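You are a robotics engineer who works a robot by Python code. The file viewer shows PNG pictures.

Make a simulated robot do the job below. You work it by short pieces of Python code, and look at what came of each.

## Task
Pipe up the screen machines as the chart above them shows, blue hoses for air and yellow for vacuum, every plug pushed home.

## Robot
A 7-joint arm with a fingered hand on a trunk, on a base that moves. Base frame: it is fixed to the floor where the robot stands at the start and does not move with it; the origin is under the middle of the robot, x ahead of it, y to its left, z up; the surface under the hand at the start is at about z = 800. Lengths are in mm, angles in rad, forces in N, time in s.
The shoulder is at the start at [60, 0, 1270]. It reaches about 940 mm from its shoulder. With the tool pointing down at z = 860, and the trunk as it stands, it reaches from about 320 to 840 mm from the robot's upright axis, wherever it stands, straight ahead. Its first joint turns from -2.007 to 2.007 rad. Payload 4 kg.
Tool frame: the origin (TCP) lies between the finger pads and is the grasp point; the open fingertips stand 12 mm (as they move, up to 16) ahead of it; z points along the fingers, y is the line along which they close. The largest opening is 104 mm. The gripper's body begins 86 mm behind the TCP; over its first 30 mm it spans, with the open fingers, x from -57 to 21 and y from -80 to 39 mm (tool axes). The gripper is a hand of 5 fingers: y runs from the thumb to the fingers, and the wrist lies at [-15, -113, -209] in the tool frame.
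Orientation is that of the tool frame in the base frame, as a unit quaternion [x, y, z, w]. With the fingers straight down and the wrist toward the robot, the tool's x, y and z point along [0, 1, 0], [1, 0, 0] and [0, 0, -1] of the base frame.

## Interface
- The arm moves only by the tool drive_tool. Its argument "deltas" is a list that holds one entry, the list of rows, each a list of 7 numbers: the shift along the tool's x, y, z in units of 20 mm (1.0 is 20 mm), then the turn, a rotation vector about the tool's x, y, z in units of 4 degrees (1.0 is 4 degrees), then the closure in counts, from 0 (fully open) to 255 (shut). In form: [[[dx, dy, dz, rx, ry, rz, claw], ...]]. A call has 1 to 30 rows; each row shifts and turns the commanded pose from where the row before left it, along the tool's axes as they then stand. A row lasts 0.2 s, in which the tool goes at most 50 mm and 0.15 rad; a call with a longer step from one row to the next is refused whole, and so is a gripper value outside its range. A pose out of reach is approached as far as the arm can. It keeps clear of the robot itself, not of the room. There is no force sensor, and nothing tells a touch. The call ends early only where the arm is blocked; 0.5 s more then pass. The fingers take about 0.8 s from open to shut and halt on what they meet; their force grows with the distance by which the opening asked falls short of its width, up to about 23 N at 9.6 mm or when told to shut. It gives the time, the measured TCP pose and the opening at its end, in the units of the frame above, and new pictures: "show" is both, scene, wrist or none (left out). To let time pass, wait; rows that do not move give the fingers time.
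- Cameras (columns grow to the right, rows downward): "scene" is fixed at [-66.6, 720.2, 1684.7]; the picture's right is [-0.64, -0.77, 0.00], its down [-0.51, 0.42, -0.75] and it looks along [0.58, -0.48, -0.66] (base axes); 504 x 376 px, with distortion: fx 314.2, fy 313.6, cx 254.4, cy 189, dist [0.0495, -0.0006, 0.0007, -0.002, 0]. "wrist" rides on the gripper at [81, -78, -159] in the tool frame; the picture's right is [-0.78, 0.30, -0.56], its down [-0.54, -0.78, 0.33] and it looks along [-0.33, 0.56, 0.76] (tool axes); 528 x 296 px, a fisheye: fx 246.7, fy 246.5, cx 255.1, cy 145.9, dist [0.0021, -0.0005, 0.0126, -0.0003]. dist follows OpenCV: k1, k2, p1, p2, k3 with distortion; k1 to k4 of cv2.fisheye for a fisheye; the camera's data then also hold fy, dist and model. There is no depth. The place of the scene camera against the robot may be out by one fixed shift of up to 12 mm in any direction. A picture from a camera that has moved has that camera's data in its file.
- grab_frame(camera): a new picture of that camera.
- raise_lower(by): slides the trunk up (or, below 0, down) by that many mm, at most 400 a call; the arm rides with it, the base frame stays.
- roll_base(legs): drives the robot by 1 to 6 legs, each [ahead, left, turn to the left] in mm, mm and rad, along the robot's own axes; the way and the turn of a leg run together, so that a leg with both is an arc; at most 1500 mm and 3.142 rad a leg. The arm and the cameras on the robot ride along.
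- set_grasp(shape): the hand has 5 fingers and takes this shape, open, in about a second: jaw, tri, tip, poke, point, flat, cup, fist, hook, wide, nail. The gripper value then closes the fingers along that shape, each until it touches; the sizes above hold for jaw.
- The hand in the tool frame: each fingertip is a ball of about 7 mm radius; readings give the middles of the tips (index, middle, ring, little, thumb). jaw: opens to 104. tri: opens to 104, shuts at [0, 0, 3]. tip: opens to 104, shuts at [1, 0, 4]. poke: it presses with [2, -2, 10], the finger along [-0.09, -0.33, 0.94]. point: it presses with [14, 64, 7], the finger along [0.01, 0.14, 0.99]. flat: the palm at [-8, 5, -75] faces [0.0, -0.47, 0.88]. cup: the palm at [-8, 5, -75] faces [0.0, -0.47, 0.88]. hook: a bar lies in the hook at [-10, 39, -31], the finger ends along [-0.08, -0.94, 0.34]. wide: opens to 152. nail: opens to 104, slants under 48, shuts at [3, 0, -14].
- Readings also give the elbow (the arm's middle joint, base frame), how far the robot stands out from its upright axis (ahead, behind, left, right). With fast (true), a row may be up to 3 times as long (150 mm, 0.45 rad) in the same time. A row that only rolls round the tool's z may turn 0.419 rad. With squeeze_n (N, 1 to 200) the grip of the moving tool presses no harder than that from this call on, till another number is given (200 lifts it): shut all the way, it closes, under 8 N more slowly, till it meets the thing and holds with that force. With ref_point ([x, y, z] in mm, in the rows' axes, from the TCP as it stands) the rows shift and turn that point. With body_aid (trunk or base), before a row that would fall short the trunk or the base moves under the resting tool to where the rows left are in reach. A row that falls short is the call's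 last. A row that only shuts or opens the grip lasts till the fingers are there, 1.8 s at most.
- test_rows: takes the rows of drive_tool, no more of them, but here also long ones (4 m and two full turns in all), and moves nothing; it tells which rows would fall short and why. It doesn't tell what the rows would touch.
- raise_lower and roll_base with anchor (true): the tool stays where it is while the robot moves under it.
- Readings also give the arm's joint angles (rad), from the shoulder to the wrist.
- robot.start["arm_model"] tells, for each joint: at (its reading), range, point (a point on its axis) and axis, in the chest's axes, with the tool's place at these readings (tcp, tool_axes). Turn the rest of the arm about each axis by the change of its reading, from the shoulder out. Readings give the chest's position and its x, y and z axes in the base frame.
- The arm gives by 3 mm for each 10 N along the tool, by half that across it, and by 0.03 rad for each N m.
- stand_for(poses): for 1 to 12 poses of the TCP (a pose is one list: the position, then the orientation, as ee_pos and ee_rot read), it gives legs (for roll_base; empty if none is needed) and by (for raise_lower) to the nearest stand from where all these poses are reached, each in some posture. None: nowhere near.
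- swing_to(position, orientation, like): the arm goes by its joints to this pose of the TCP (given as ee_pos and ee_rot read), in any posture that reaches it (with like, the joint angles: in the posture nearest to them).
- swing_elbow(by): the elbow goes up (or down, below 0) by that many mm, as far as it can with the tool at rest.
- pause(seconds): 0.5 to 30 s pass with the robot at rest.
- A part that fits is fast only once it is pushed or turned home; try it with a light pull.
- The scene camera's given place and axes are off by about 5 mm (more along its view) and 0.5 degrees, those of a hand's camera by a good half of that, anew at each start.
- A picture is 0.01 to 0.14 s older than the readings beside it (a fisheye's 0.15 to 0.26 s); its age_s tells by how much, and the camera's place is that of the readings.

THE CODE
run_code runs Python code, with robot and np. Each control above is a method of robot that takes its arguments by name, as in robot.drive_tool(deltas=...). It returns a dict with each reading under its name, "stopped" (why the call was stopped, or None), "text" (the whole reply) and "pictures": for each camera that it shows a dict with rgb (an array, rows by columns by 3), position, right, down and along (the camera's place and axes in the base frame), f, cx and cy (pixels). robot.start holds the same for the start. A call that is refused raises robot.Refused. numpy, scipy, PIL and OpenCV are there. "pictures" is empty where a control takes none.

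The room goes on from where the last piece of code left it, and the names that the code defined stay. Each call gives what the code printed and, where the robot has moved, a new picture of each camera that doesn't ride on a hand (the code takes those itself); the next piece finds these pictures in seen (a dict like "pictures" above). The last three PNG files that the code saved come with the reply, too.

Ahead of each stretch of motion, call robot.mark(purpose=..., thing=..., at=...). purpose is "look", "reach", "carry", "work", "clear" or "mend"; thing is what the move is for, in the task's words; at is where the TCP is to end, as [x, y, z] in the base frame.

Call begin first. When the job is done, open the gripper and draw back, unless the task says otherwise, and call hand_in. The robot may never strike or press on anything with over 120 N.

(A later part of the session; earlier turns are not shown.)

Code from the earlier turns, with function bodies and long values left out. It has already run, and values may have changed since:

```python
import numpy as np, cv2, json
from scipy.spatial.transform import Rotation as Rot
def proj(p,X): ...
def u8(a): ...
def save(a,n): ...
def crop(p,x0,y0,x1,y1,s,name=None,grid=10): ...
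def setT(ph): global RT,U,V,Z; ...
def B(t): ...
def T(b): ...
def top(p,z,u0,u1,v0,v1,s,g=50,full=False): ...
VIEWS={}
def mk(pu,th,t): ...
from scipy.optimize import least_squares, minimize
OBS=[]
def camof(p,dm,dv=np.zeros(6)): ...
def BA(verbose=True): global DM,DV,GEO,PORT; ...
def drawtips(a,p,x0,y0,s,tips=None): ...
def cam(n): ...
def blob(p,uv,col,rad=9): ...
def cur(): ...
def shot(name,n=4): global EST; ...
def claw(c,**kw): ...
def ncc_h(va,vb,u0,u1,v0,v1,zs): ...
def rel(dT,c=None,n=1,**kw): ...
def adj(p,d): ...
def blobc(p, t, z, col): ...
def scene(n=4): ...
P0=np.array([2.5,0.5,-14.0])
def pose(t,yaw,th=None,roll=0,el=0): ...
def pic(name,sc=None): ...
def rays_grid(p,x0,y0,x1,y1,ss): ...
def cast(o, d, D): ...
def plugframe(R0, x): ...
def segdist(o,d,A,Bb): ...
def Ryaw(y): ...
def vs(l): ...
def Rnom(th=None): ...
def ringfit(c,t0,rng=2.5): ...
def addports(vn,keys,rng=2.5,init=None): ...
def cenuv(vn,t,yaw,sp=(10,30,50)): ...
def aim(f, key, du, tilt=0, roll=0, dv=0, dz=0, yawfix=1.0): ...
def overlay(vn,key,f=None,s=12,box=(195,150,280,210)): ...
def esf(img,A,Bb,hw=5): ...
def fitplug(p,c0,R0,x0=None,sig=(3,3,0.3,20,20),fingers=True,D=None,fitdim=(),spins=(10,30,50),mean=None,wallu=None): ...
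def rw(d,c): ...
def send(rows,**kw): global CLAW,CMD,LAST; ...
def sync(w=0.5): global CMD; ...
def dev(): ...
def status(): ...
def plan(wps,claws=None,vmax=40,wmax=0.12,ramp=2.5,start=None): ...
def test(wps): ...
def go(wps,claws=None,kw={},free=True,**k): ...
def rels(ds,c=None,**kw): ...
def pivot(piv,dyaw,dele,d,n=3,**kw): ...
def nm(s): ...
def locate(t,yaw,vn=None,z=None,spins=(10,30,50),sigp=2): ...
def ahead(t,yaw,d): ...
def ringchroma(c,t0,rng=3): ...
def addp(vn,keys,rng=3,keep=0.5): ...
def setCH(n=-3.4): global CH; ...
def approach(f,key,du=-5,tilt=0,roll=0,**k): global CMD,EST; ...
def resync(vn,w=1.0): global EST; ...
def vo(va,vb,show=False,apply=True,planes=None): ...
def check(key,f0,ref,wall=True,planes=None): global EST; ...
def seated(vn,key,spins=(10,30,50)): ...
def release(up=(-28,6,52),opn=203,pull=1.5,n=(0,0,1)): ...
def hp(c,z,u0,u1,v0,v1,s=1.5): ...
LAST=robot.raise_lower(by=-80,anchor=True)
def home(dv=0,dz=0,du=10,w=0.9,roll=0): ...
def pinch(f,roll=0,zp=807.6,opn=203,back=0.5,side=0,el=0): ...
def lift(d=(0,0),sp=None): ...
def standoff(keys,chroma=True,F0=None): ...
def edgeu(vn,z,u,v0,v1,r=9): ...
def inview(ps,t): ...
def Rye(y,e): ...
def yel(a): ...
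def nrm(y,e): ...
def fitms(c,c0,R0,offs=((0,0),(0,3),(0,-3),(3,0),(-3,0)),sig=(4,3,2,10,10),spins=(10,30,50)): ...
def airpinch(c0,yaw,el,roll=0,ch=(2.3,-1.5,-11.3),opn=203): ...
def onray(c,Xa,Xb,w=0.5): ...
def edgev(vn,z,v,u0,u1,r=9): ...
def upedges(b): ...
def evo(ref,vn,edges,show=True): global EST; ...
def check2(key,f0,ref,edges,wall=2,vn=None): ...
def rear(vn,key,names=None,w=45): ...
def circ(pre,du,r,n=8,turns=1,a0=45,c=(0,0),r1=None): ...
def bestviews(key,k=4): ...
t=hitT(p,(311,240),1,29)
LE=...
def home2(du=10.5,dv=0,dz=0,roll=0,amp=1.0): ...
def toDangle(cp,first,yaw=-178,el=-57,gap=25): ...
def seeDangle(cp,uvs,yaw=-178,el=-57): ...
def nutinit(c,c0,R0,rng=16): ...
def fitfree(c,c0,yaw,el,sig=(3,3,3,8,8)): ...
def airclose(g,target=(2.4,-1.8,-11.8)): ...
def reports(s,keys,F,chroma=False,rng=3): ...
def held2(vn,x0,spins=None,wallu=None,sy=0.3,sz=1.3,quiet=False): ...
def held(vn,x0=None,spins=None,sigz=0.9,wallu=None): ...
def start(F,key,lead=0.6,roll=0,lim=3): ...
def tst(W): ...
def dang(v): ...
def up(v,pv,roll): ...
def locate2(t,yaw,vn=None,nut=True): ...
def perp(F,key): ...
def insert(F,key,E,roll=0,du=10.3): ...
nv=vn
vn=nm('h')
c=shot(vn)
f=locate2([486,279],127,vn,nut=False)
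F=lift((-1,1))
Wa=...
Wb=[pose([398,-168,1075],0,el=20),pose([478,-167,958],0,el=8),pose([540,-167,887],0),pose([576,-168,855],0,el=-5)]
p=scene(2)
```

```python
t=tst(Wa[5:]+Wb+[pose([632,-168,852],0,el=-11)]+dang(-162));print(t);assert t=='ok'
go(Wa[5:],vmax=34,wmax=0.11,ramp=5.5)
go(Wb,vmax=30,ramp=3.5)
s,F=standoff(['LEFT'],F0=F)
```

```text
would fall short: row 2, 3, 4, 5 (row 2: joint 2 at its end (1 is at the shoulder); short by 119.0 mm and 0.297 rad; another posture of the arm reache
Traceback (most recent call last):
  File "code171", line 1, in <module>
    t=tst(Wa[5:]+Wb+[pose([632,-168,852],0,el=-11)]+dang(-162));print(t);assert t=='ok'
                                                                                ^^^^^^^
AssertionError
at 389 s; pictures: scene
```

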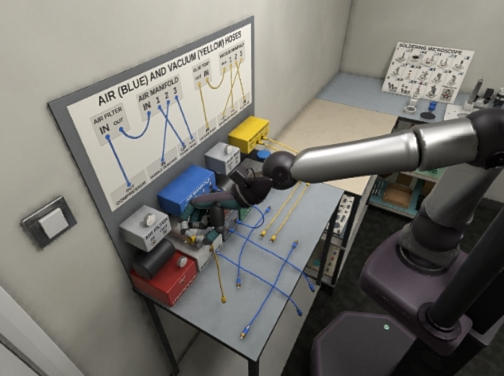

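```python
tail=Wb+[pose([632,-168,852],0,el=-11)]+dang(-162)
for u1,y1,e1,u2,y2,e2,e3 in [(500,50,15,500,15,12,15),(520,45,10,520,5,8,15),(520,45,20,530,5,20,25),(490,70,10,470,50,8,12),(540,30,8,560,0,5,20),(480,85,15,470,80,15,20)]:
    Wc=[pose([u1,250,1195],y1,el=e1),pose([u2,40,1195],y2,el=e2),pose([(u2+394)/2+10,-110,1192],y2/2,el=(e2+e3)/2),pose([394+(25-e3),-168,1178],2,el=e3)]
    print((u1,y1,e1,u2,y2,e2,e3),tst(Wc+[pose([398+(25-e3),-168,1075],0,el=e3*.8)]+tail[1:]))
```

```text
(500, 50, 15, 500, 15, 12, 15) would fall short: row 4, 5 (row 4: the arm would meet the robot's body; short by 45.0 mm and 0.052 rad; another posture of the arm reaches the last po
(520, 45, 10, 520, 5, 8, 15) would fall short: row 4, 5 (row 4: joint 2 at its end (1 is at the shoulder); short by 33.0 mm and 0.017 rad; another posture of the arm reaches the l
(520, 45, 20, 530, 5, 20, 25) would fall short: row 4, 5 (row 4: the arm would meet the robot's body; short by 64.0 mm and 0.017 rad; another posture of the arm reaches the last po
(490, 70, 10, 470, 50, 8, 12) would fall short: row 3, 4, 5 (row 3: the arm would meet the robot's body; short by 89.0 mm and 0.262 rad; another posture of the arm reaches the last
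(540, 30, 8, 560, 0, 5, 20) would fall short: row 4, 5 (row 4: joint 2 at its end (1 is at the shoulder); short by 42.0 mm and 0.07 rad; another posture of the arm reaches the la
(480, 85, 15, 470, 80, 15, 20) ok
at 389 s; pictures: scene
```

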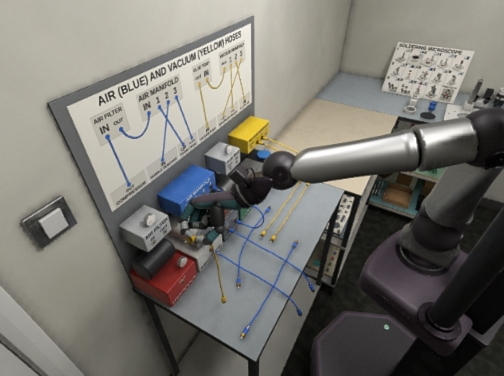

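```python
Wc=[pose([480,250,1195],85,el=15),pose([470,40,1195],80,el=15),pose([442,-110,1192],40,el=17.5),pose([398,-168,1178],2,el=20)]
go(Wc,vmax=34,wmax=0.11,ramp=5.5)
Wb=[pose([401,-168,1075],0,el=16),pose([478,-167,958],0,el=7),pose([540,-167,887],0),pose([576,-168,855],0,el=-5)]
t=tst(Wb+tail[4:]);print(t);assert t=='ok'
go(Wb,vmax=30,ramp=3.5)
s,F=standoff(['LEFT'],F0=F)
```

```text
t 398.3 pinch [ 399.  -170.5 1173.9] yaw 2.2 el 19.9 roll 0.3 gap 3.7 dev [ 1.  -2.5 -4.1] [0.26 0.09 0.33] q [1.752, 0.71, 2.403, 2.225, -1.382, 1.276, 2.431] [3.6, 8.4, -13.2] [3.8, -12.5, -15.3]
ok
t 402.8 pinch [ 576.8 -166.   852.4] yaw 0.0 el -5.0 roll 0.3 gap 3.6 dev [ 0.8  2.  -2.6] [0.26 0.   0.02] q [0.403, 1.077, 0.979, 1.756, -1.787, 1.292, 2.667] [3.6, 8.4, -13.2] [3.8, -12.5, -15.3]
s86 LEFT 0.68 [0.9 0.6]
None [] [ 645.5  848.8  706.  1013.2]
s86 x [ 1.6 -0.3 -1.2 -1.2  9.4 25.1] ym 0.0 cost 0.38 tip [ 604.4 -163.9  850.7] centre [ 578.5 -163.4  848.6] yaw -1.2 el 4.5
at 403 s; pictures: scene, b.png, a.png
```

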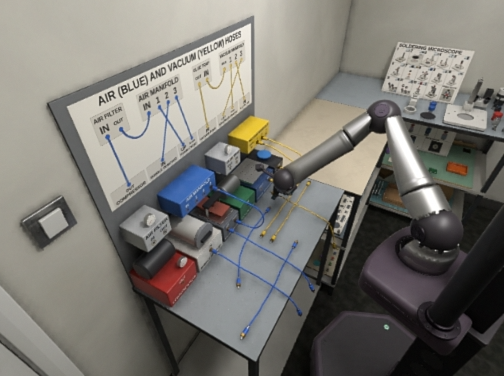

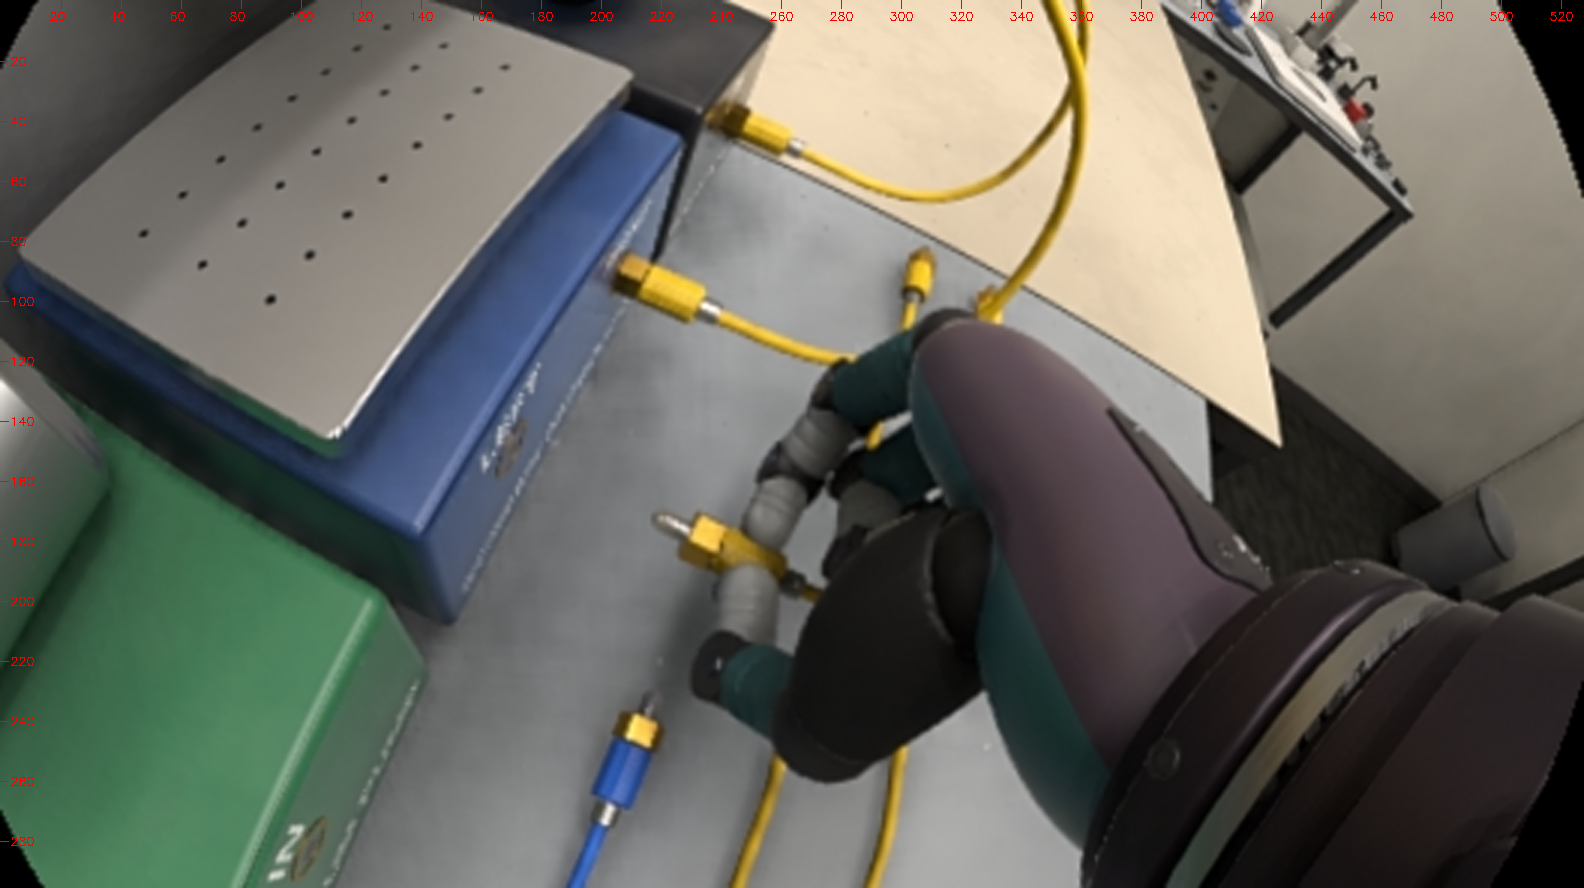

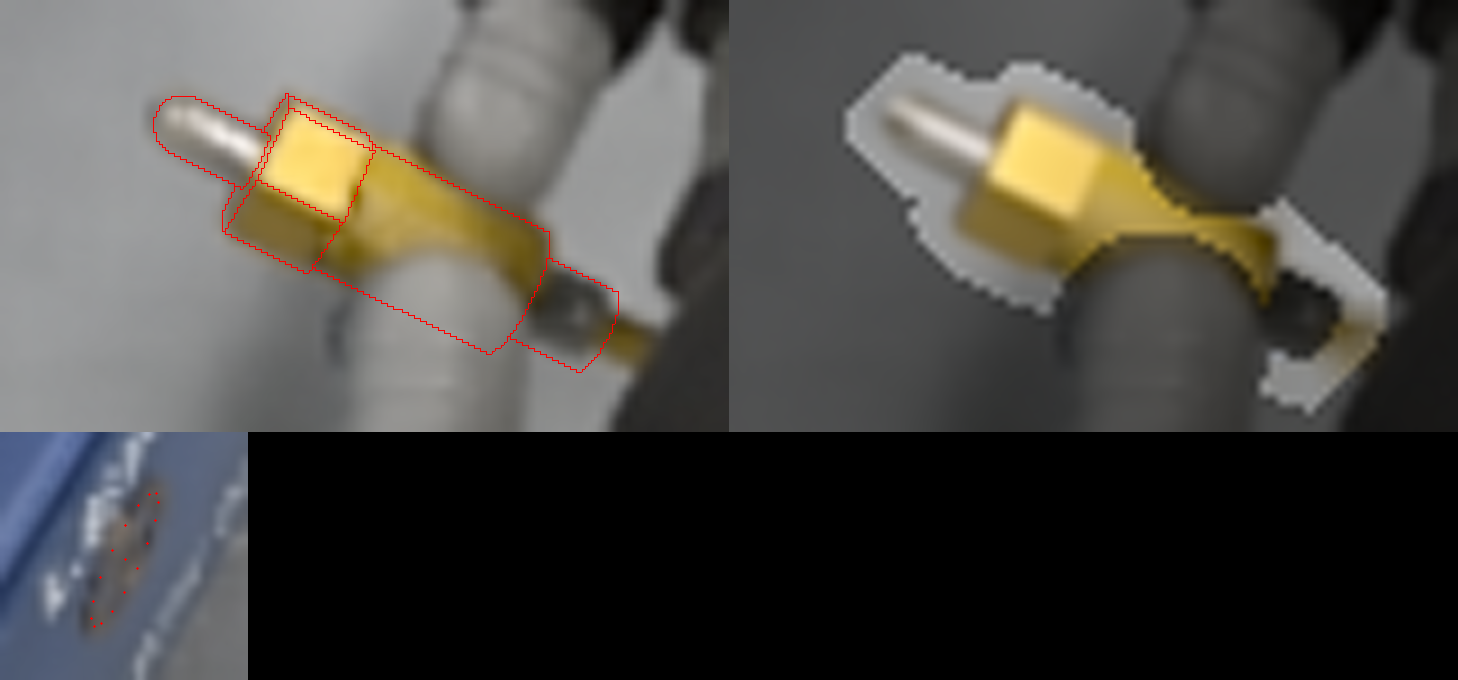

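```python
k=addp(s,['LEFT','PUMP'],keep=0.8)
def solveview(s,plugs=(),sig=2.5):
    DV[s]=np.zeros(6);c=cam(s);obs=[(PORT[o[1]],o[2],o[3]) for o in OBS if o[0]==s]
    for k_ in plugs:
        g=seated(s,k_);obs.append((PORT[k_]-17.3*U,proj(c,g['c']),0.4))
    o=least_squares(lambda d:np.r_[np.concatenate([(proj(camof(VIEWS[s],DM,d),X)-uv)/w for X,uv,w in obs]),d[:3]/sig,d[3:]/0.0015],np.zeros(6),x_scale=[1,1,1,.002,.002,.002])
    DV[s]=o.x;print('view shift',T(o.x[:3]).round(1),np.degrees(T(o.x[3:])).round(2),'res',o.fun[:-6].round(1),'sd',np.sqrt(np.diag(np.linalg.inv(o.jac.T@o.jac)))[:3].round(1))
solveview(s,['RIGHT','SUC'])
print('raw',T(np.array(LAST['ee_pos'])+Rot.from_quat(LAST['ee_rot']).as_matrix()@P0).round(1),'blend+shift',T(cam(s)['tool2'][0]+cam(s)['tool2'][1]@P0).round(1))
F=held(s,F['x']);save(vs([k,top(cam(s),878,600,720,-330,-60,3,g=20),top(cam('s22'),878,600,720,-330,-60,3,g=20)]),'a.png')
```

```text
s86 LEFT 0.68 [0.9 0.6]; PUMP 0.58 [0.9 0.5]
s86 RIGHT centre-port [-18.5   0.2   0.2] [-1.5  0.2  0.2 -1.3 -0.5 17.9] cost 0.54
s86 SUC centre-port [-17.9   0.1   0. ] [-0.9  0.1  0.   0.4 -0.1 30.6] cost 0.56
view shift [ 0.8 -0.   0. ] [-0.    0.    0.01] res [ 0.1 -0.1  0.4  0.3 -0.9 -0.4  0.5  0.3] sd [0.3 0.3 0.5]
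raw [ 576.8 -166.   852.4] blend+shift [ 577.2 -166.2  853.4]
s86 x [ 1.7 -0.3 -0.8 -0.8 10.8 24.1] ym 0.0 cost 0.37 tip [ 605.4 -163.7  851.7] centre [ 579.5 -163.4  849. ] yaw -0.8 el 5.8
at 403 s; pictures: a.png
```

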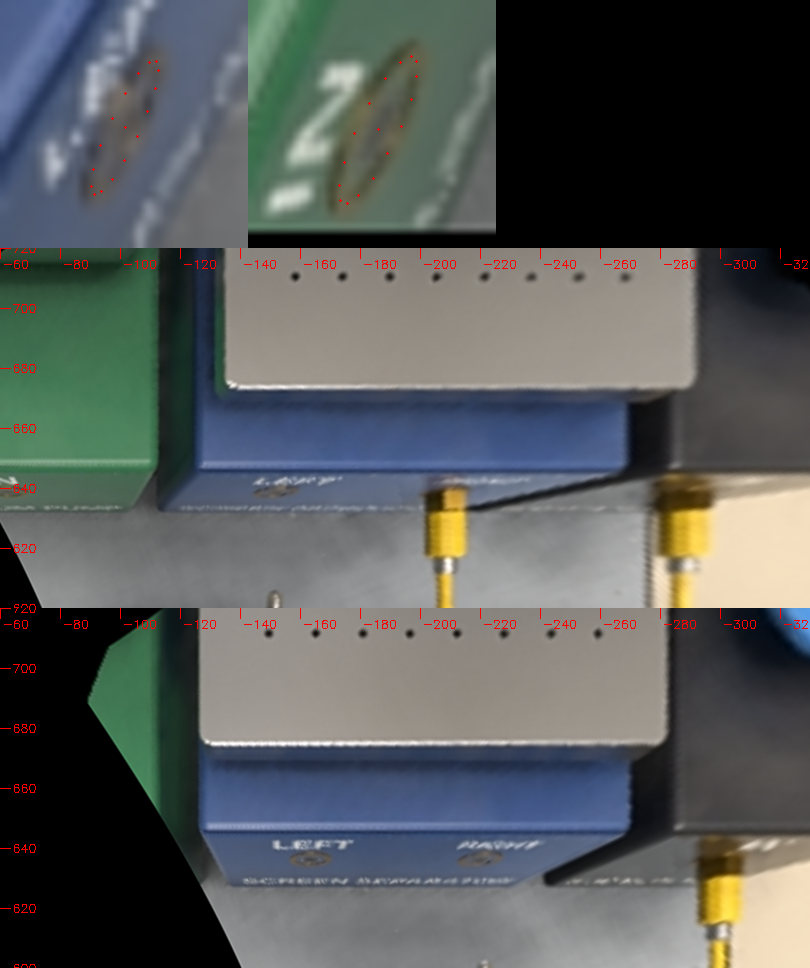

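```python
resync(s)
mk('work','push the yellow plug into LEFT',[627,-168,852])
approach(F,'LEFT',du=-5.5,tilt=0.5)
LE['LEFT']=[('u',878,646,-220,-180),('u',878,646,-108,-80),('v',878,-112.5,650,690),('v',878,-270,648,662),('v',878,-125.5,648,662)]
F=check2('LEFT',F,s,LE['LEFT']);k0=F['vn'];seated(k0,'RIGHT');seated(k0,'SUC');pass
```

```text
t 404.6 pinch [ 610.8 -167.8  852.3] yaw 1.0 el -10.1 roll 0.3 gap 3.6 dev [-1.3  0.  -0.9] [ 0.15 -0.11  0.15] q [0.328, 1.136, 0.976, 1.564, -1.71, 1.335, 2.473] [3.6, 8.4, -13.2] [3.8, -12.5, -15.3]
evo [1.2 0.7 0.5] res [-2.4  4.9 -0.9 -0.3  3.4]
k87 x [ 1.5 -0.  -0.5 -1.5  6.9 26.3] ym 0.0 cost 0.38 tip [ 641.2 -164.   846.8] centre [ 615.2 -163.8  848.2] yaw -0.6 el -3.3
   tip-port [-4.3  1.  -2.1] centre-port [-30.3   1.3  -0.6] dev [ 1.8  1.  -0.4]
k87 RIGHT centre-port [-16.1   0.8   0.1] [ 0.9  0.8  0.1  0.5  0.6 19.5] cost 0.52
k87 SUC centre-port [-15.7   1.    0.1] [ 1.3  1.   0.1 -0.2  0.2 40.8] cost 0.56
at 405 s; pictures: scene, a.png
```

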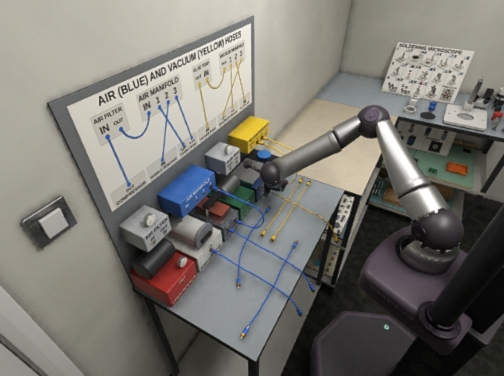

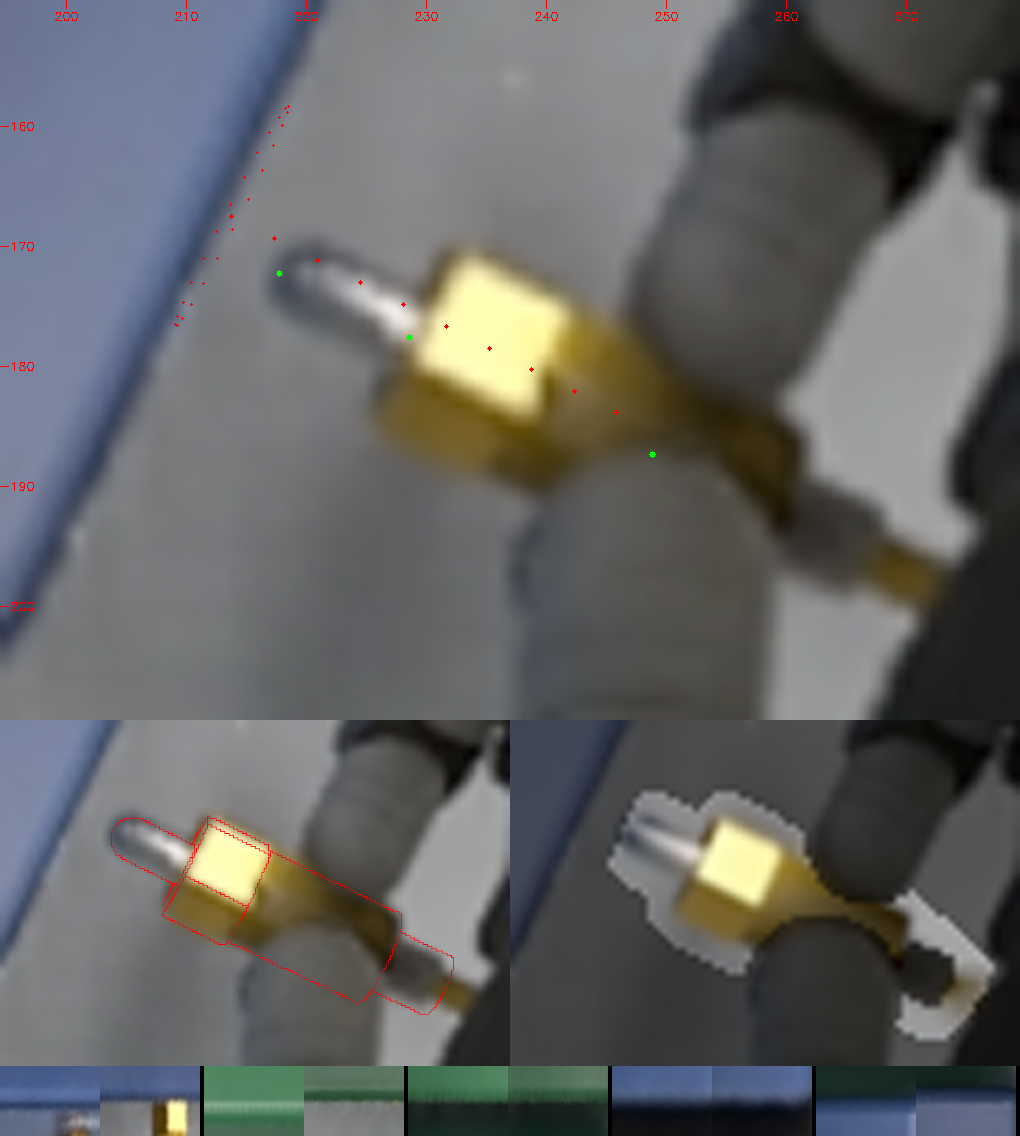

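```python
DV[k0][:3]+=B([-1.3,-0.8,0]);EST=(LAST,cam(k0)['tool2'])
F=held(k0,F['x']);F['vn']=k0;F['e']=T(F['tip']-PORT['LEFT'])+[0,0.1,0.4];print(F['e'].round(1))
LE['LEFT']=[('u',878,646,-220,-180),('u',878,646,-108,-80),('v',878,-112.5,650,690),('v',878,-270,648,662)]
F=insert(F,'LEFT',LE['LEFT']);seated(F['vn'],'RIGHT');pass
```

```text
k87 x [ 1.5  0.1 -0.1 -1.3  7.4 26.1] ym 0.0 cost 0.35 tip [ 640.  -164.6  847.4] centre [ 614.  -164.4  848.6] yaw -0.3 el -2.8
[-5.5  0.6 -1. ]
corr -0.6 0.8
t 406.0 pinch [ 621.6 -167.5  853.5] yaw 1.0 el -10.1 roll 0.3 gap 3.6 dev [-1.1  0.3 -0.2] [ 0.1  -0.08  0.11] q [0.311, 1.145, 0.972, 1.522, -1.703, 1.335, 2.45] [3.6, 8.4, -13.2] [3.8, -12.5, -15.3]
evo [-0.8 -2.4 -2.1] res [ 0.1 -0.1 -0.6  0.6]
k88 x [ 1.5 -0.1 -0.1  0.8 12.1 21. ] ym 0.0 cost 0.44 tip [ 649.1 -167.2  849.5] centre [ 623.2 -168.   848.7] yaw 1.7 el 1.9
   tip-port [ 3.6 -2.2  0.7] centre-port [-22.3  -3.   -0.1] dev [-1.3 -3.2 -1.2]
in-picture offset: centre -2.6 tip -2.3
STOP
k88 RIGHT centre-port [-15.8  -1.4  -0. ] [ 1.2 -1.4 -0.   0.1  1.2 15.8] cost 0.59
at 406 s; pictures: scene, a.png, b.png
```

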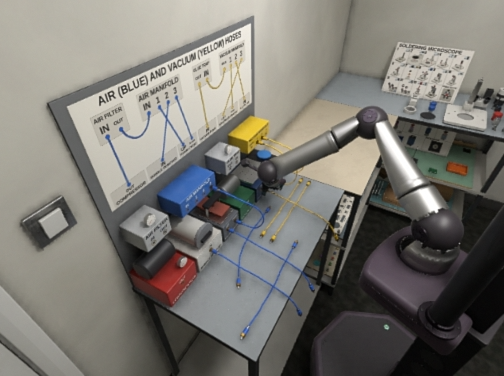

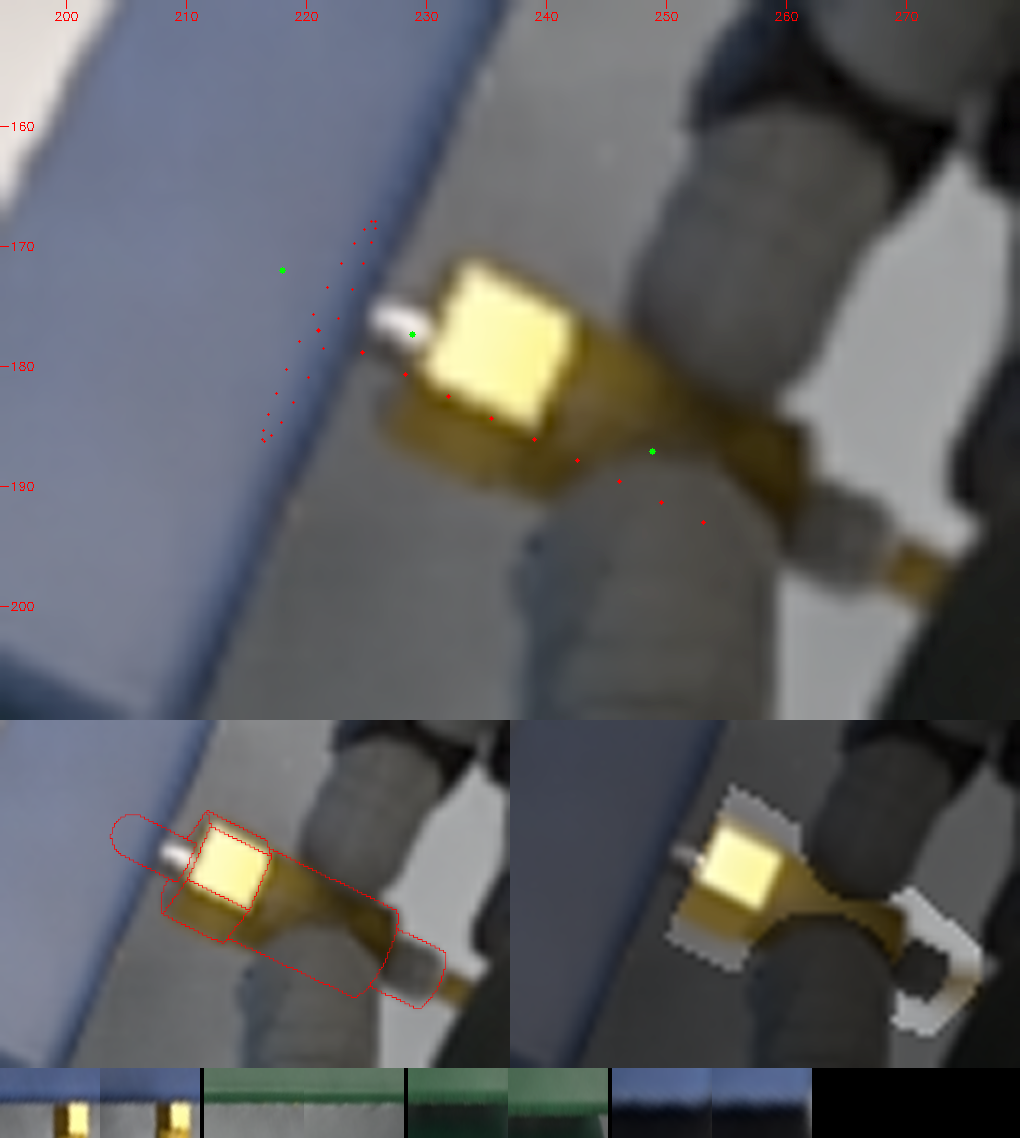

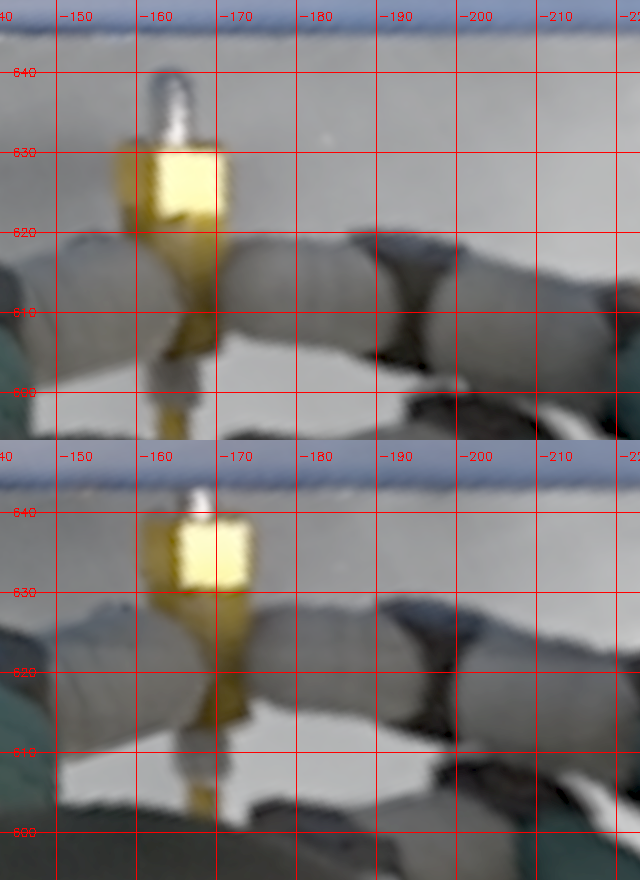

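```python
k1=F['vn']
home2(9.8,0.2,-0.2)
LE['LEFT']=[('u',878,646,-220,-180),('u',878,646,-108,-80),('v',878,-270,648,662),('v',878,-125.5,648,662)]
F=check2('LEFT',F,k0,LE['LEFT']);rear(F['vn'],'LEFT',[k1,F['vn']]);seated(F['vn'],'RIGHT');pass
```

```text
t 408.6 pinch [ 630.  -167.5  853.5] yaw 0.6 el -10.3 roll 0.2 gap 4.0 dev [-2.5 -1.1  0. ] [ 0.04  0.05 -0.24] q [0.297, 1.161, 0.979, 1.485, -1.705, 1.349, 2.429] [4.1, 7.9, -14.3] [2.8, -12.4, -14.8]
evo [-1.3  0.2 -0.5] res [-0.1  0.   0.2 -0.1]
k89 x [ 1.1  0.2  0.4 -0.5  9.9 23.6] ym 0.2 cost 0.98 tip [ 656.6 -164.   850.3] centre [ 630.6 -164.1  850.5] yaw 0.2 el -0.4
   tip-port [11.1  1.   1.5] centre-port [-14.9   0.9   1.7] dev [-3.3 -0.9  0.4]
k89 RIGHT centre-port [-16.4  -0.5  -0.1] [ 0.6 -0.5 -0.1  0.6  0.8 17.6] cost 0.87
at 409 s; pictures: scene, a.png, b.png
```

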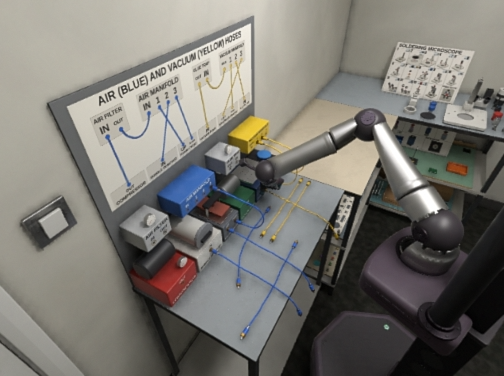

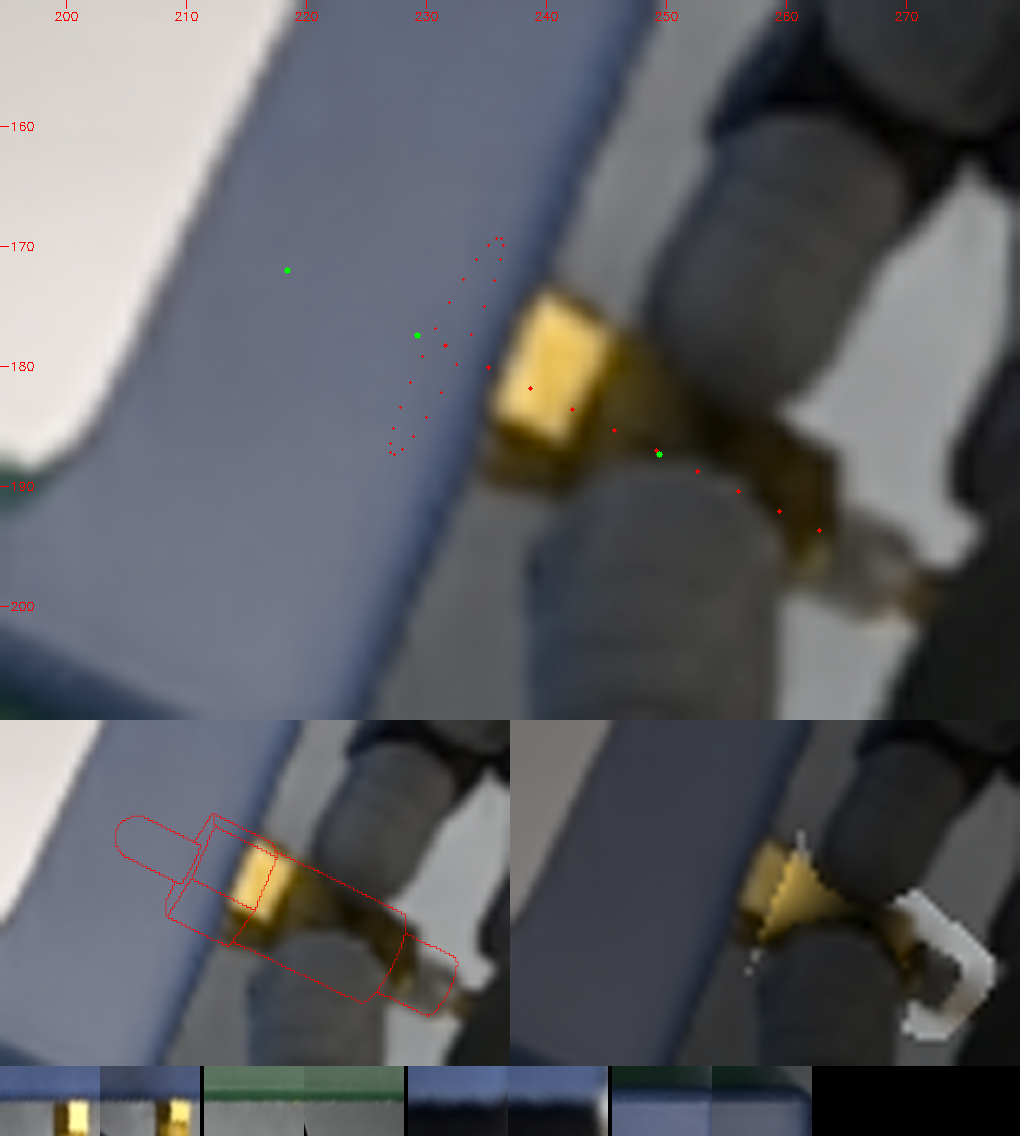

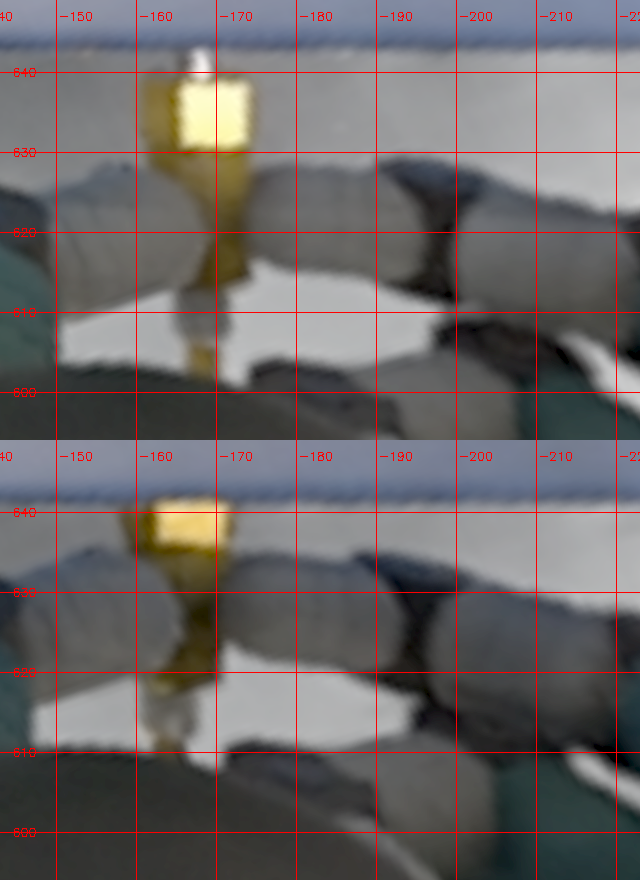

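```python
def wide(vn,key,dl,dr,name='b.png'):
    t=T(PORT[key]);a=top(cam(vn),t[2],int(t[0])-45,int(t[0])+4,int(t[1])-dr,int(t[1])+dl,9,g=10,full=True);save(u8(255*(a/255.)**0.55),name)
wide(F['vn'],'LEFT',20,90)
```

```text
at 409 s; pictures: b.png
```

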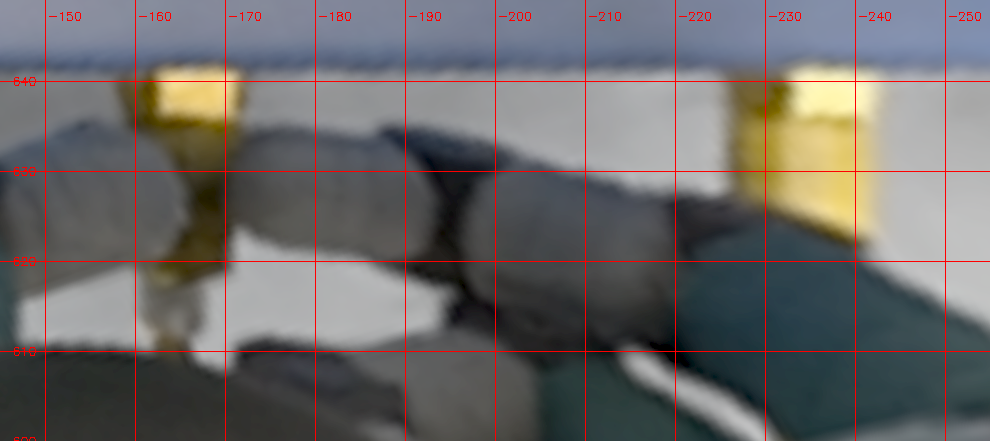

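```python
import inspect, time
status()
```

```text
Rm (p)
proj (p, X)
ray (p, uv)
hit (p, uv, ax, val)
tri (obs)
grab (cam, n=4)
u8 (a)
rect (p, o, a, b, W, H)
save (a, n)
crop (p, x0, y0, x1, y1, s, name=None, grid=10)
c3 (x, y)
nm (s)
topview (p, z, x0=100, x1=950, y0=-300, y1=800, s=1.0)
setT (ph)
B (t)
T (b)
hitT (p, uv, ax, val)
face (p, u, v0, v1, z0, z1, s, g=50)
top (p, z, u0, u1, v0, v1, s, g=50, full=False)
cur ()
gripR (yaw, th=30, roll=0, el=0)
pose (t, yaw, th=None, roll=0, el=0)
rows_from (poses, claws, start=None)
fk (q, chest=array([   0.6,    0.4, 1270.3]))
plan (wps, claws=None, vmax=40, wmax=0.12, ramp=2.5, start=None)
status ()
send (rows, **kw)
go (wps, claws=None, kw={}, free=True, **k)
shot (name, n=4)
mk (pu, th, t)
least_squares (fun, x0, jac='2-point', bounds=(-inf, inf), method='trf', ftol=1e-08, xtol=1e-08, gtol=1e-08, x_scale=None, loss='linear', f_scale=1.0, diff_step=None, tr_solver=None, tr_options=None, jac_sparsity=None, max_nfev=None, verbose=0, args=(), kwargs=None, callback=None, workers=None)
minimize (fun, x0, args=(), method=None, jac=None, hess=None, hessp=None, bounds=None, constraints=(), tol=None, callback=None, options=None)
symc (p, t0, rad=9.5, s=4, rng=3)
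toolest (p)
camof (p, dm, dv=array([0., 0., 0., 0., 0., 0.]))
ports_of (g, pv)
BA (verbose=True)
drawtips (a, p, x0, y0, s, tips=None)
cam (n)
blob (p, uv, col, rad=9)
claw (c, **kw)
ncc_h (va, vb, u0, u1, v0, v1, zs)
rel (dT, c=None, n=1, **kw)
adj (p, d)
blobc (p, t, z, col)
scene (n=4)
pic (name, sc=None)
gaussian_filter (input, sigma, order=0, output=None, mode='reflect', cval=0.0, truncate=4.0, *, radius=None, axes=None)
binary_dilation (input, structure=None, iterations=1, mask=None, output=None, border_value=0, origin=0, brute_force=False, *, axes=None)
rays_grid (p, x0, y0, x1, y1, ss)
cast (o, d, D)
plugframe (R0, x)
segdist (o, d, A, Bb)
fitplug (p, c0, R0, x0=None, sig=(3, 3, 0.3, 20, 20), fingers=True, D=None, fitdim=(), spins=(10, 30, 50), mean=None, wallu=None)
Ryaw (y)
vs (l)
Rnom (th=None)
addports (vn, keys, rng=2.5, init=None)
ringfit (c, t0, rng=2.5)
cenuv (vn, t, yaw, sp=(10, 30, 50))
held (vn, x0=None, spins=None, sigz=0.9, wallu=None)
aim (f, key, du, tilt=0, roll=0, dv=0, dz=0, yawfix=1.0)
overlay (vn, key, f=None, s=12, box=(195, 150, 280, 210))
rels (ds, c=None, **kw)
esf (img, A, Bb, hw=5)
pivot (piv, dyaw, dele, d, n=3, **kw)
rw (d, c)
sync (w=0.5)
dev ()
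test (wps)
locate (t, yaw, vn=None, z=None, spins=(10, 30, 50), sigp=2)
ahead (t, yaw, d)
pinch (f, roll=0, zp=807.6, opn=203, back=0.5, side=0, el=0)
map_coordinates (input, coordinates, output=None, order=3, mode='constant', cval=0.0, prefilter=True)
ringchroma (c, t0, rng=3)
addp (vn, keys, rng=3, keep=0.5)
setCH (n=-3.4)
approach (f, key, du=-5, tilt=0, roll=0, **k)
resync (vn, w=1.0)
check (key, f0, ref, wall=True, planes=None)
vo (va, vb, show=False, apply=True, planes=None)
seated (vn, key, spins=(10, 30, 50))
hp (c, z, u0, u1, v0, v1, s=1.5)
home (dv=0, dz=0, du=10, w=0.9, roll=0)
lift (d=(0, 0), sp=None)
standoff (keys, chroma=True, F0=None)
edgeu (vn, z, u, v0, v1, r=9)
inview (ps, t)
Rye (y, e)
yel (a)
nrm (y, e)
fitms (c, c0, R0, offs=((0, 0), (0, 3), (0, -3), (3, 0), (-3, 0)), sig=(4, 3, 2, 10, 10), spins=(10, 30, 50))
airpinch (c0, yaw, el, roll=0, ch=(2.3, -1.5, -11.3), opn=203)
onray (c, Xa, Xb, w=0.5)
edgev (vn, z, v, u0, u1, r=9)
upedges (b)
evo (ref, vn, edges, show=True)
check2 (key, f0, ref, edges, wall=2, vn=None)
rear (vn, key, names=None, w=45)
circ (pre, du, r, n=8, turns=1, a0=45, c=(0, 0), r1=None)
bestviews (key, k=4)
home2 (du=10.5, dv=0, dz=0, roll=0, amp=1.0)
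toDangle (cp, first, yaw=-178, el=-57, gap=25)
seeDangle (cp, uvs, yaw=-178, el=-57)
nutinit (c, c0, R0, rng=16)
fitfree (c, c0, yaw, el, sig=(3, 3, 3, 8, 8))
airclose (g, target=(2.4, -1.8, -11.8))
reports (s, keys, F, chroma=False, rng=3)
held2 (vn, x0, spins=None, wallu=None, sy=0.3, sz=1.3, quiet=False)
start (F, key, lead=0.6, roll=0, lim=3)
tst (W)
dang (v)
up (v, pv, roll)
locate2 (t, yaw, vn=None, nut=True)
perp (F, key)
insert (F, key, E, roll=0, du=10.3)
solveview (s, plugs=(), sig=2.5)
wide (vn, key, dl, dr, name='b.png')
t 408.6 pinch [ 629.2 -167.3  853.9] yaw 0.8 el -10.2 roll 0.2 gap 4.0 dev [-3.3 -0.9  0.4] [ 0.04  0.02 -0.13] q [0.297, 1.161, 0.979, 1.485, -1.705, 1.349, 2.429] [4.1, 7.9, -14.3] [2.8, -12.4, -14.8]
at 409 s; pictures: none, as the robot has not moved
```

```python
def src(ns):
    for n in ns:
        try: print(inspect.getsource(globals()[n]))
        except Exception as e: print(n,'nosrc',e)
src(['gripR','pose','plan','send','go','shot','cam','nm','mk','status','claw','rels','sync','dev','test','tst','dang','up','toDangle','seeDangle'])
```

```text
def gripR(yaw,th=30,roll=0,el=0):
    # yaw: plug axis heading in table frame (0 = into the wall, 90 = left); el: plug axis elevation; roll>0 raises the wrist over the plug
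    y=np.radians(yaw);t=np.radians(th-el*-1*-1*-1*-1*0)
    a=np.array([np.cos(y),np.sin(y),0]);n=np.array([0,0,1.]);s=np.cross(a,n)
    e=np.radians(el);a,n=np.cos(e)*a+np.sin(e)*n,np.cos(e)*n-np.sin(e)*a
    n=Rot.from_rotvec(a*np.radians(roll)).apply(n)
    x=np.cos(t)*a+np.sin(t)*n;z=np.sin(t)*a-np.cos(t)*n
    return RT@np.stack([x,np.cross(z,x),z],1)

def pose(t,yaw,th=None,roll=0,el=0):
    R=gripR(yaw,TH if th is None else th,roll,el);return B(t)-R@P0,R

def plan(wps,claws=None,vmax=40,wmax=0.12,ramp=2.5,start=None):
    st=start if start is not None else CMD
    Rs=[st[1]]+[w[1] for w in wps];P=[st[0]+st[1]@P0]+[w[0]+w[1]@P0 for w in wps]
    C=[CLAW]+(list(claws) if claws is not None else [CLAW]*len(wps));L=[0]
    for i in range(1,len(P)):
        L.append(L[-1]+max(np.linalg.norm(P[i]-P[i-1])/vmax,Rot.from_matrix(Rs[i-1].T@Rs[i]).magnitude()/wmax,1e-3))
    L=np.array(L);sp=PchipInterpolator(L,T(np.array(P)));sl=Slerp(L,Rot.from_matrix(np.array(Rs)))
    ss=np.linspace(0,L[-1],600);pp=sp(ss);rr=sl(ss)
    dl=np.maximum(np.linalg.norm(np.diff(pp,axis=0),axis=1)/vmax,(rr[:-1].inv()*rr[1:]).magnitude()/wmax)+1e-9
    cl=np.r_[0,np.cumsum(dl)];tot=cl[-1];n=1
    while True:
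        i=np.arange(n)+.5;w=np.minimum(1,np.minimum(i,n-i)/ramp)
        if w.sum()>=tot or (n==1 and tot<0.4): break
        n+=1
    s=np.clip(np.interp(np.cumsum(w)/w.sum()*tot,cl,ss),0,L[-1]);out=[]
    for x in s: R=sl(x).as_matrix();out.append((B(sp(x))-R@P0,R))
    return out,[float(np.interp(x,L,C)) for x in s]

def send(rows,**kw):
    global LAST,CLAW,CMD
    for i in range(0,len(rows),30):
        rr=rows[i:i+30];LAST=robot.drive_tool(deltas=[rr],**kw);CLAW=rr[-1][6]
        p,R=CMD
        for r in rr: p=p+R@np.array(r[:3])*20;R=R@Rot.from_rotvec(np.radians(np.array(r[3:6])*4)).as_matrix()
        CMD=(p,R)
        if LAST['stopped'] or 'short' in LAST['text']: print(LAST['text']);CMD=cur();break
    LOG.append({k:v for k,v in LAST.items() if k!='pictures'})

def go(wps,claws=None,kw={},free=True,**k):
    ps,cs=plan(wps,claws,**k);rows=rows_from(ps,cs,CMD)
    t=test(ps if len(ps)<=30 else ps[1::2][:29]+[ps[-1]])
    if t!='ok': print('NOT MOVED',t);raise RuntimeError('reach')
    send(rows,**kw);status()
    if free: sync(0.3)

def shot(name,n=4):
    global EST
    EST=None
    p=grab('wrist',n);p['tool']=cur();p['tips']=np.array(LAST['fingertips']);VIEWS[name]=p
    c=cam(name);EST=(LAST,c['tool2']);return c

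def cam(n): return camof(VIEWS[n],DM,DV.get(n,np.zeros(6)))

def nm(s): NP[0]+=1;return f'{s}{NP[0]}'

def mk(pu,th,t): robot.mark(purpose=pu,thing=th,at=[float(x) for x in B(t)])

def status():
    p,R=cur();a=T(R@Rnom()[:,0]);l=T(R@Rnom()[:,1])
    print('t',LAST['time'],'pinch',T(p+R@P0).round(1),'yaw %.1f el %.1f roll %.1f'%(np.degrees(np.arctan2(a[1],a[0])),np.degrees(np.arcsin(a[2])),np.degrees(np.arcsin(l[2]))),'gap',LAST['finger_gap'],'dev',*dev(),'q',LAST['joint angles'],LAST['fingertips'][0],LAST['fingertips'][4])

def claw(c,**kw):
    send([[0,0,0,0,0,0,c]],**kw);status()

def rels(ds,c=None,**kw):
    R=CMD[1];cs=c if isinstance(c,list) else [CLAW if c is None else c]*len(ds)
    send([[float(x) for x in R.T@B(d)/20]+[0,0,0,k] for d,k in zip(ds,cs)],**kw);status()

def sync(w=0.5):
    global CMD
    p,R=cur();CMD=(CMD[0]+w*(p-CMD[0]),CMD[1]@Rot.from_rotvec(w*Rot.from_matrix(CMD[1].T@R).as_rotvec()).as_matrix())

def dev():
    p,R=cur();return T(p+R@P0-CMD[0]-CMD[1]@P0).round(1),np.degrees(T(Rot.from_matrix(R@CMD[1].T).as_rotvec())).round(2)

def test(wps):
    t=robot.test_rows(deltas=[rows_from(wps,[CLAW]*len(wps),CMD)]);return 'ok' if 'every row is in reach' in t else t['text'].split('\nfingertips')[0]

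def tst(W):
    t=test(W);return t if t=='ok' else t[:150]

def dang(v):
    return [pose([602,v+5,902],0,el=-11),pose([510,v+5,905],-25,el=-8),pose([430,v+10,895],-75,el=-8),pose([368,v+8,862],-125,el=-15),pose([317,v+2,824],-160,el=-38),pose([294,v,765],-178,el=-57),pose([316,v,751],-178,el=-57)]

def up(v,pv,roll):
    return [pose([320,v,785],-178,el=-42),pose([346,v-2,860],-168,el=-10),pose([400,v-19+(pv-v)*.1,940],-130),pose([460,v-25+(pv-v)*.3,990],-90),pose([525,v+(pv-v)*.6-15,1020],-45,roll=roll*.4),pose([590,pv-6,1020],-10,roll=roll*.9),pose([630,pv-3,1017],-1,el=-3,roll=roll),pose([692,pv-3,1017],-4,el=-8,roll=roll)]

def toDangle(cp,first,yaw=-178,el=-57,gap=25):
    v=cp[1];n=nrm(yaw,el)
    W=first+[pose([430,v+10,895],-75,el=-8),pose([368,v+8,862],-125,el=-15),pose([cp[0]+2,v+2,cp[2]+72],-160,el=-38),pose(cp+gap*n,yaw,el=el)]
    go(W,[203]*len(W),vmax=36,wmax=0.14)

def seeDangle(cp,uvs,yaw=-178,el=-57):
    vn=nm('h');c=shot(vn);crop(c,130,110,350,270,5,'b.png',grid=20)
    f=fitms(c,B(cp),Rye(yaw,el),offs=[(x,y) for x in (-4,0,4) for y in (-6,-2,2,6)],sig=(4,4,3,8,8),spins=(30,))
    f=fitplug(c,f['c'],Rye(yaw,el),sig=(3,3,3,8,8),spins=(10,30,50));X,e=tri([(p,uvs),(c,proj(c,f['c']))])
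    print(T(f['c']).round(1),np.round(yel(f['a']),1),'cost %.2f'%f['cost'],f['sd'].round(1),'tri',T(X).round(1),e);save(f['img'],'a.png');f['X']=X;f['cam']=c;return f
at 409 s; pictures: none, as the robot has not moved
```

```python
mk('clear','yellow hose plug in LEFT',[602,-161,902])
release(up=(-26,6,48))
vn=nm('r');shot(vn);seated(vn,'LEFT');seated(vn,'RIGHT');wide(vn,'LEFT',25,90)
p=scene(8);crop(p,280,130,440,290,6,'a.png',grid=10)
```

```text
t 409.4 pinch [ 629.4 -167.4  853.5] yaw 0.8 el -10.1 roll 0.1 gap 4.0 dev [ 1.7 -0.8 -0.1] [-0.13 -0.15 -0.03] q [0.3, 1.155, 0.979, 1.494, -1.705, 1.346, 2.435] [4.1, 7.9, -14.3] [4.0, -12.9, -15.4]
t 411.7 pinch [ 603.5 -160.6  900.6] yaw 0.7 el -10.2 roll 0.2 gap 21.5 dev [ 1.3  0.1 -1. ] [ 0.01 -0.06 -0.13] q [0.361, 1.04, 1.047, 1.602, -1.635, 1.388, 2.429] [3.0, 18.5, -14.3] [2.0, -18.4, -14.8]
r90 LEFT centre-port [-16.8   0.8   0. ] [ 0.2  0.8  0.  -0.9 -0.4 21.5] cost 0.36
r90 RIGHT centre-port [-17.4   0.5   0.1] [-0.4  0.5  0.1  0.2  0.2 17.8] cost 0.40
at 412 s; pictures: scene, b.png, a.png
```

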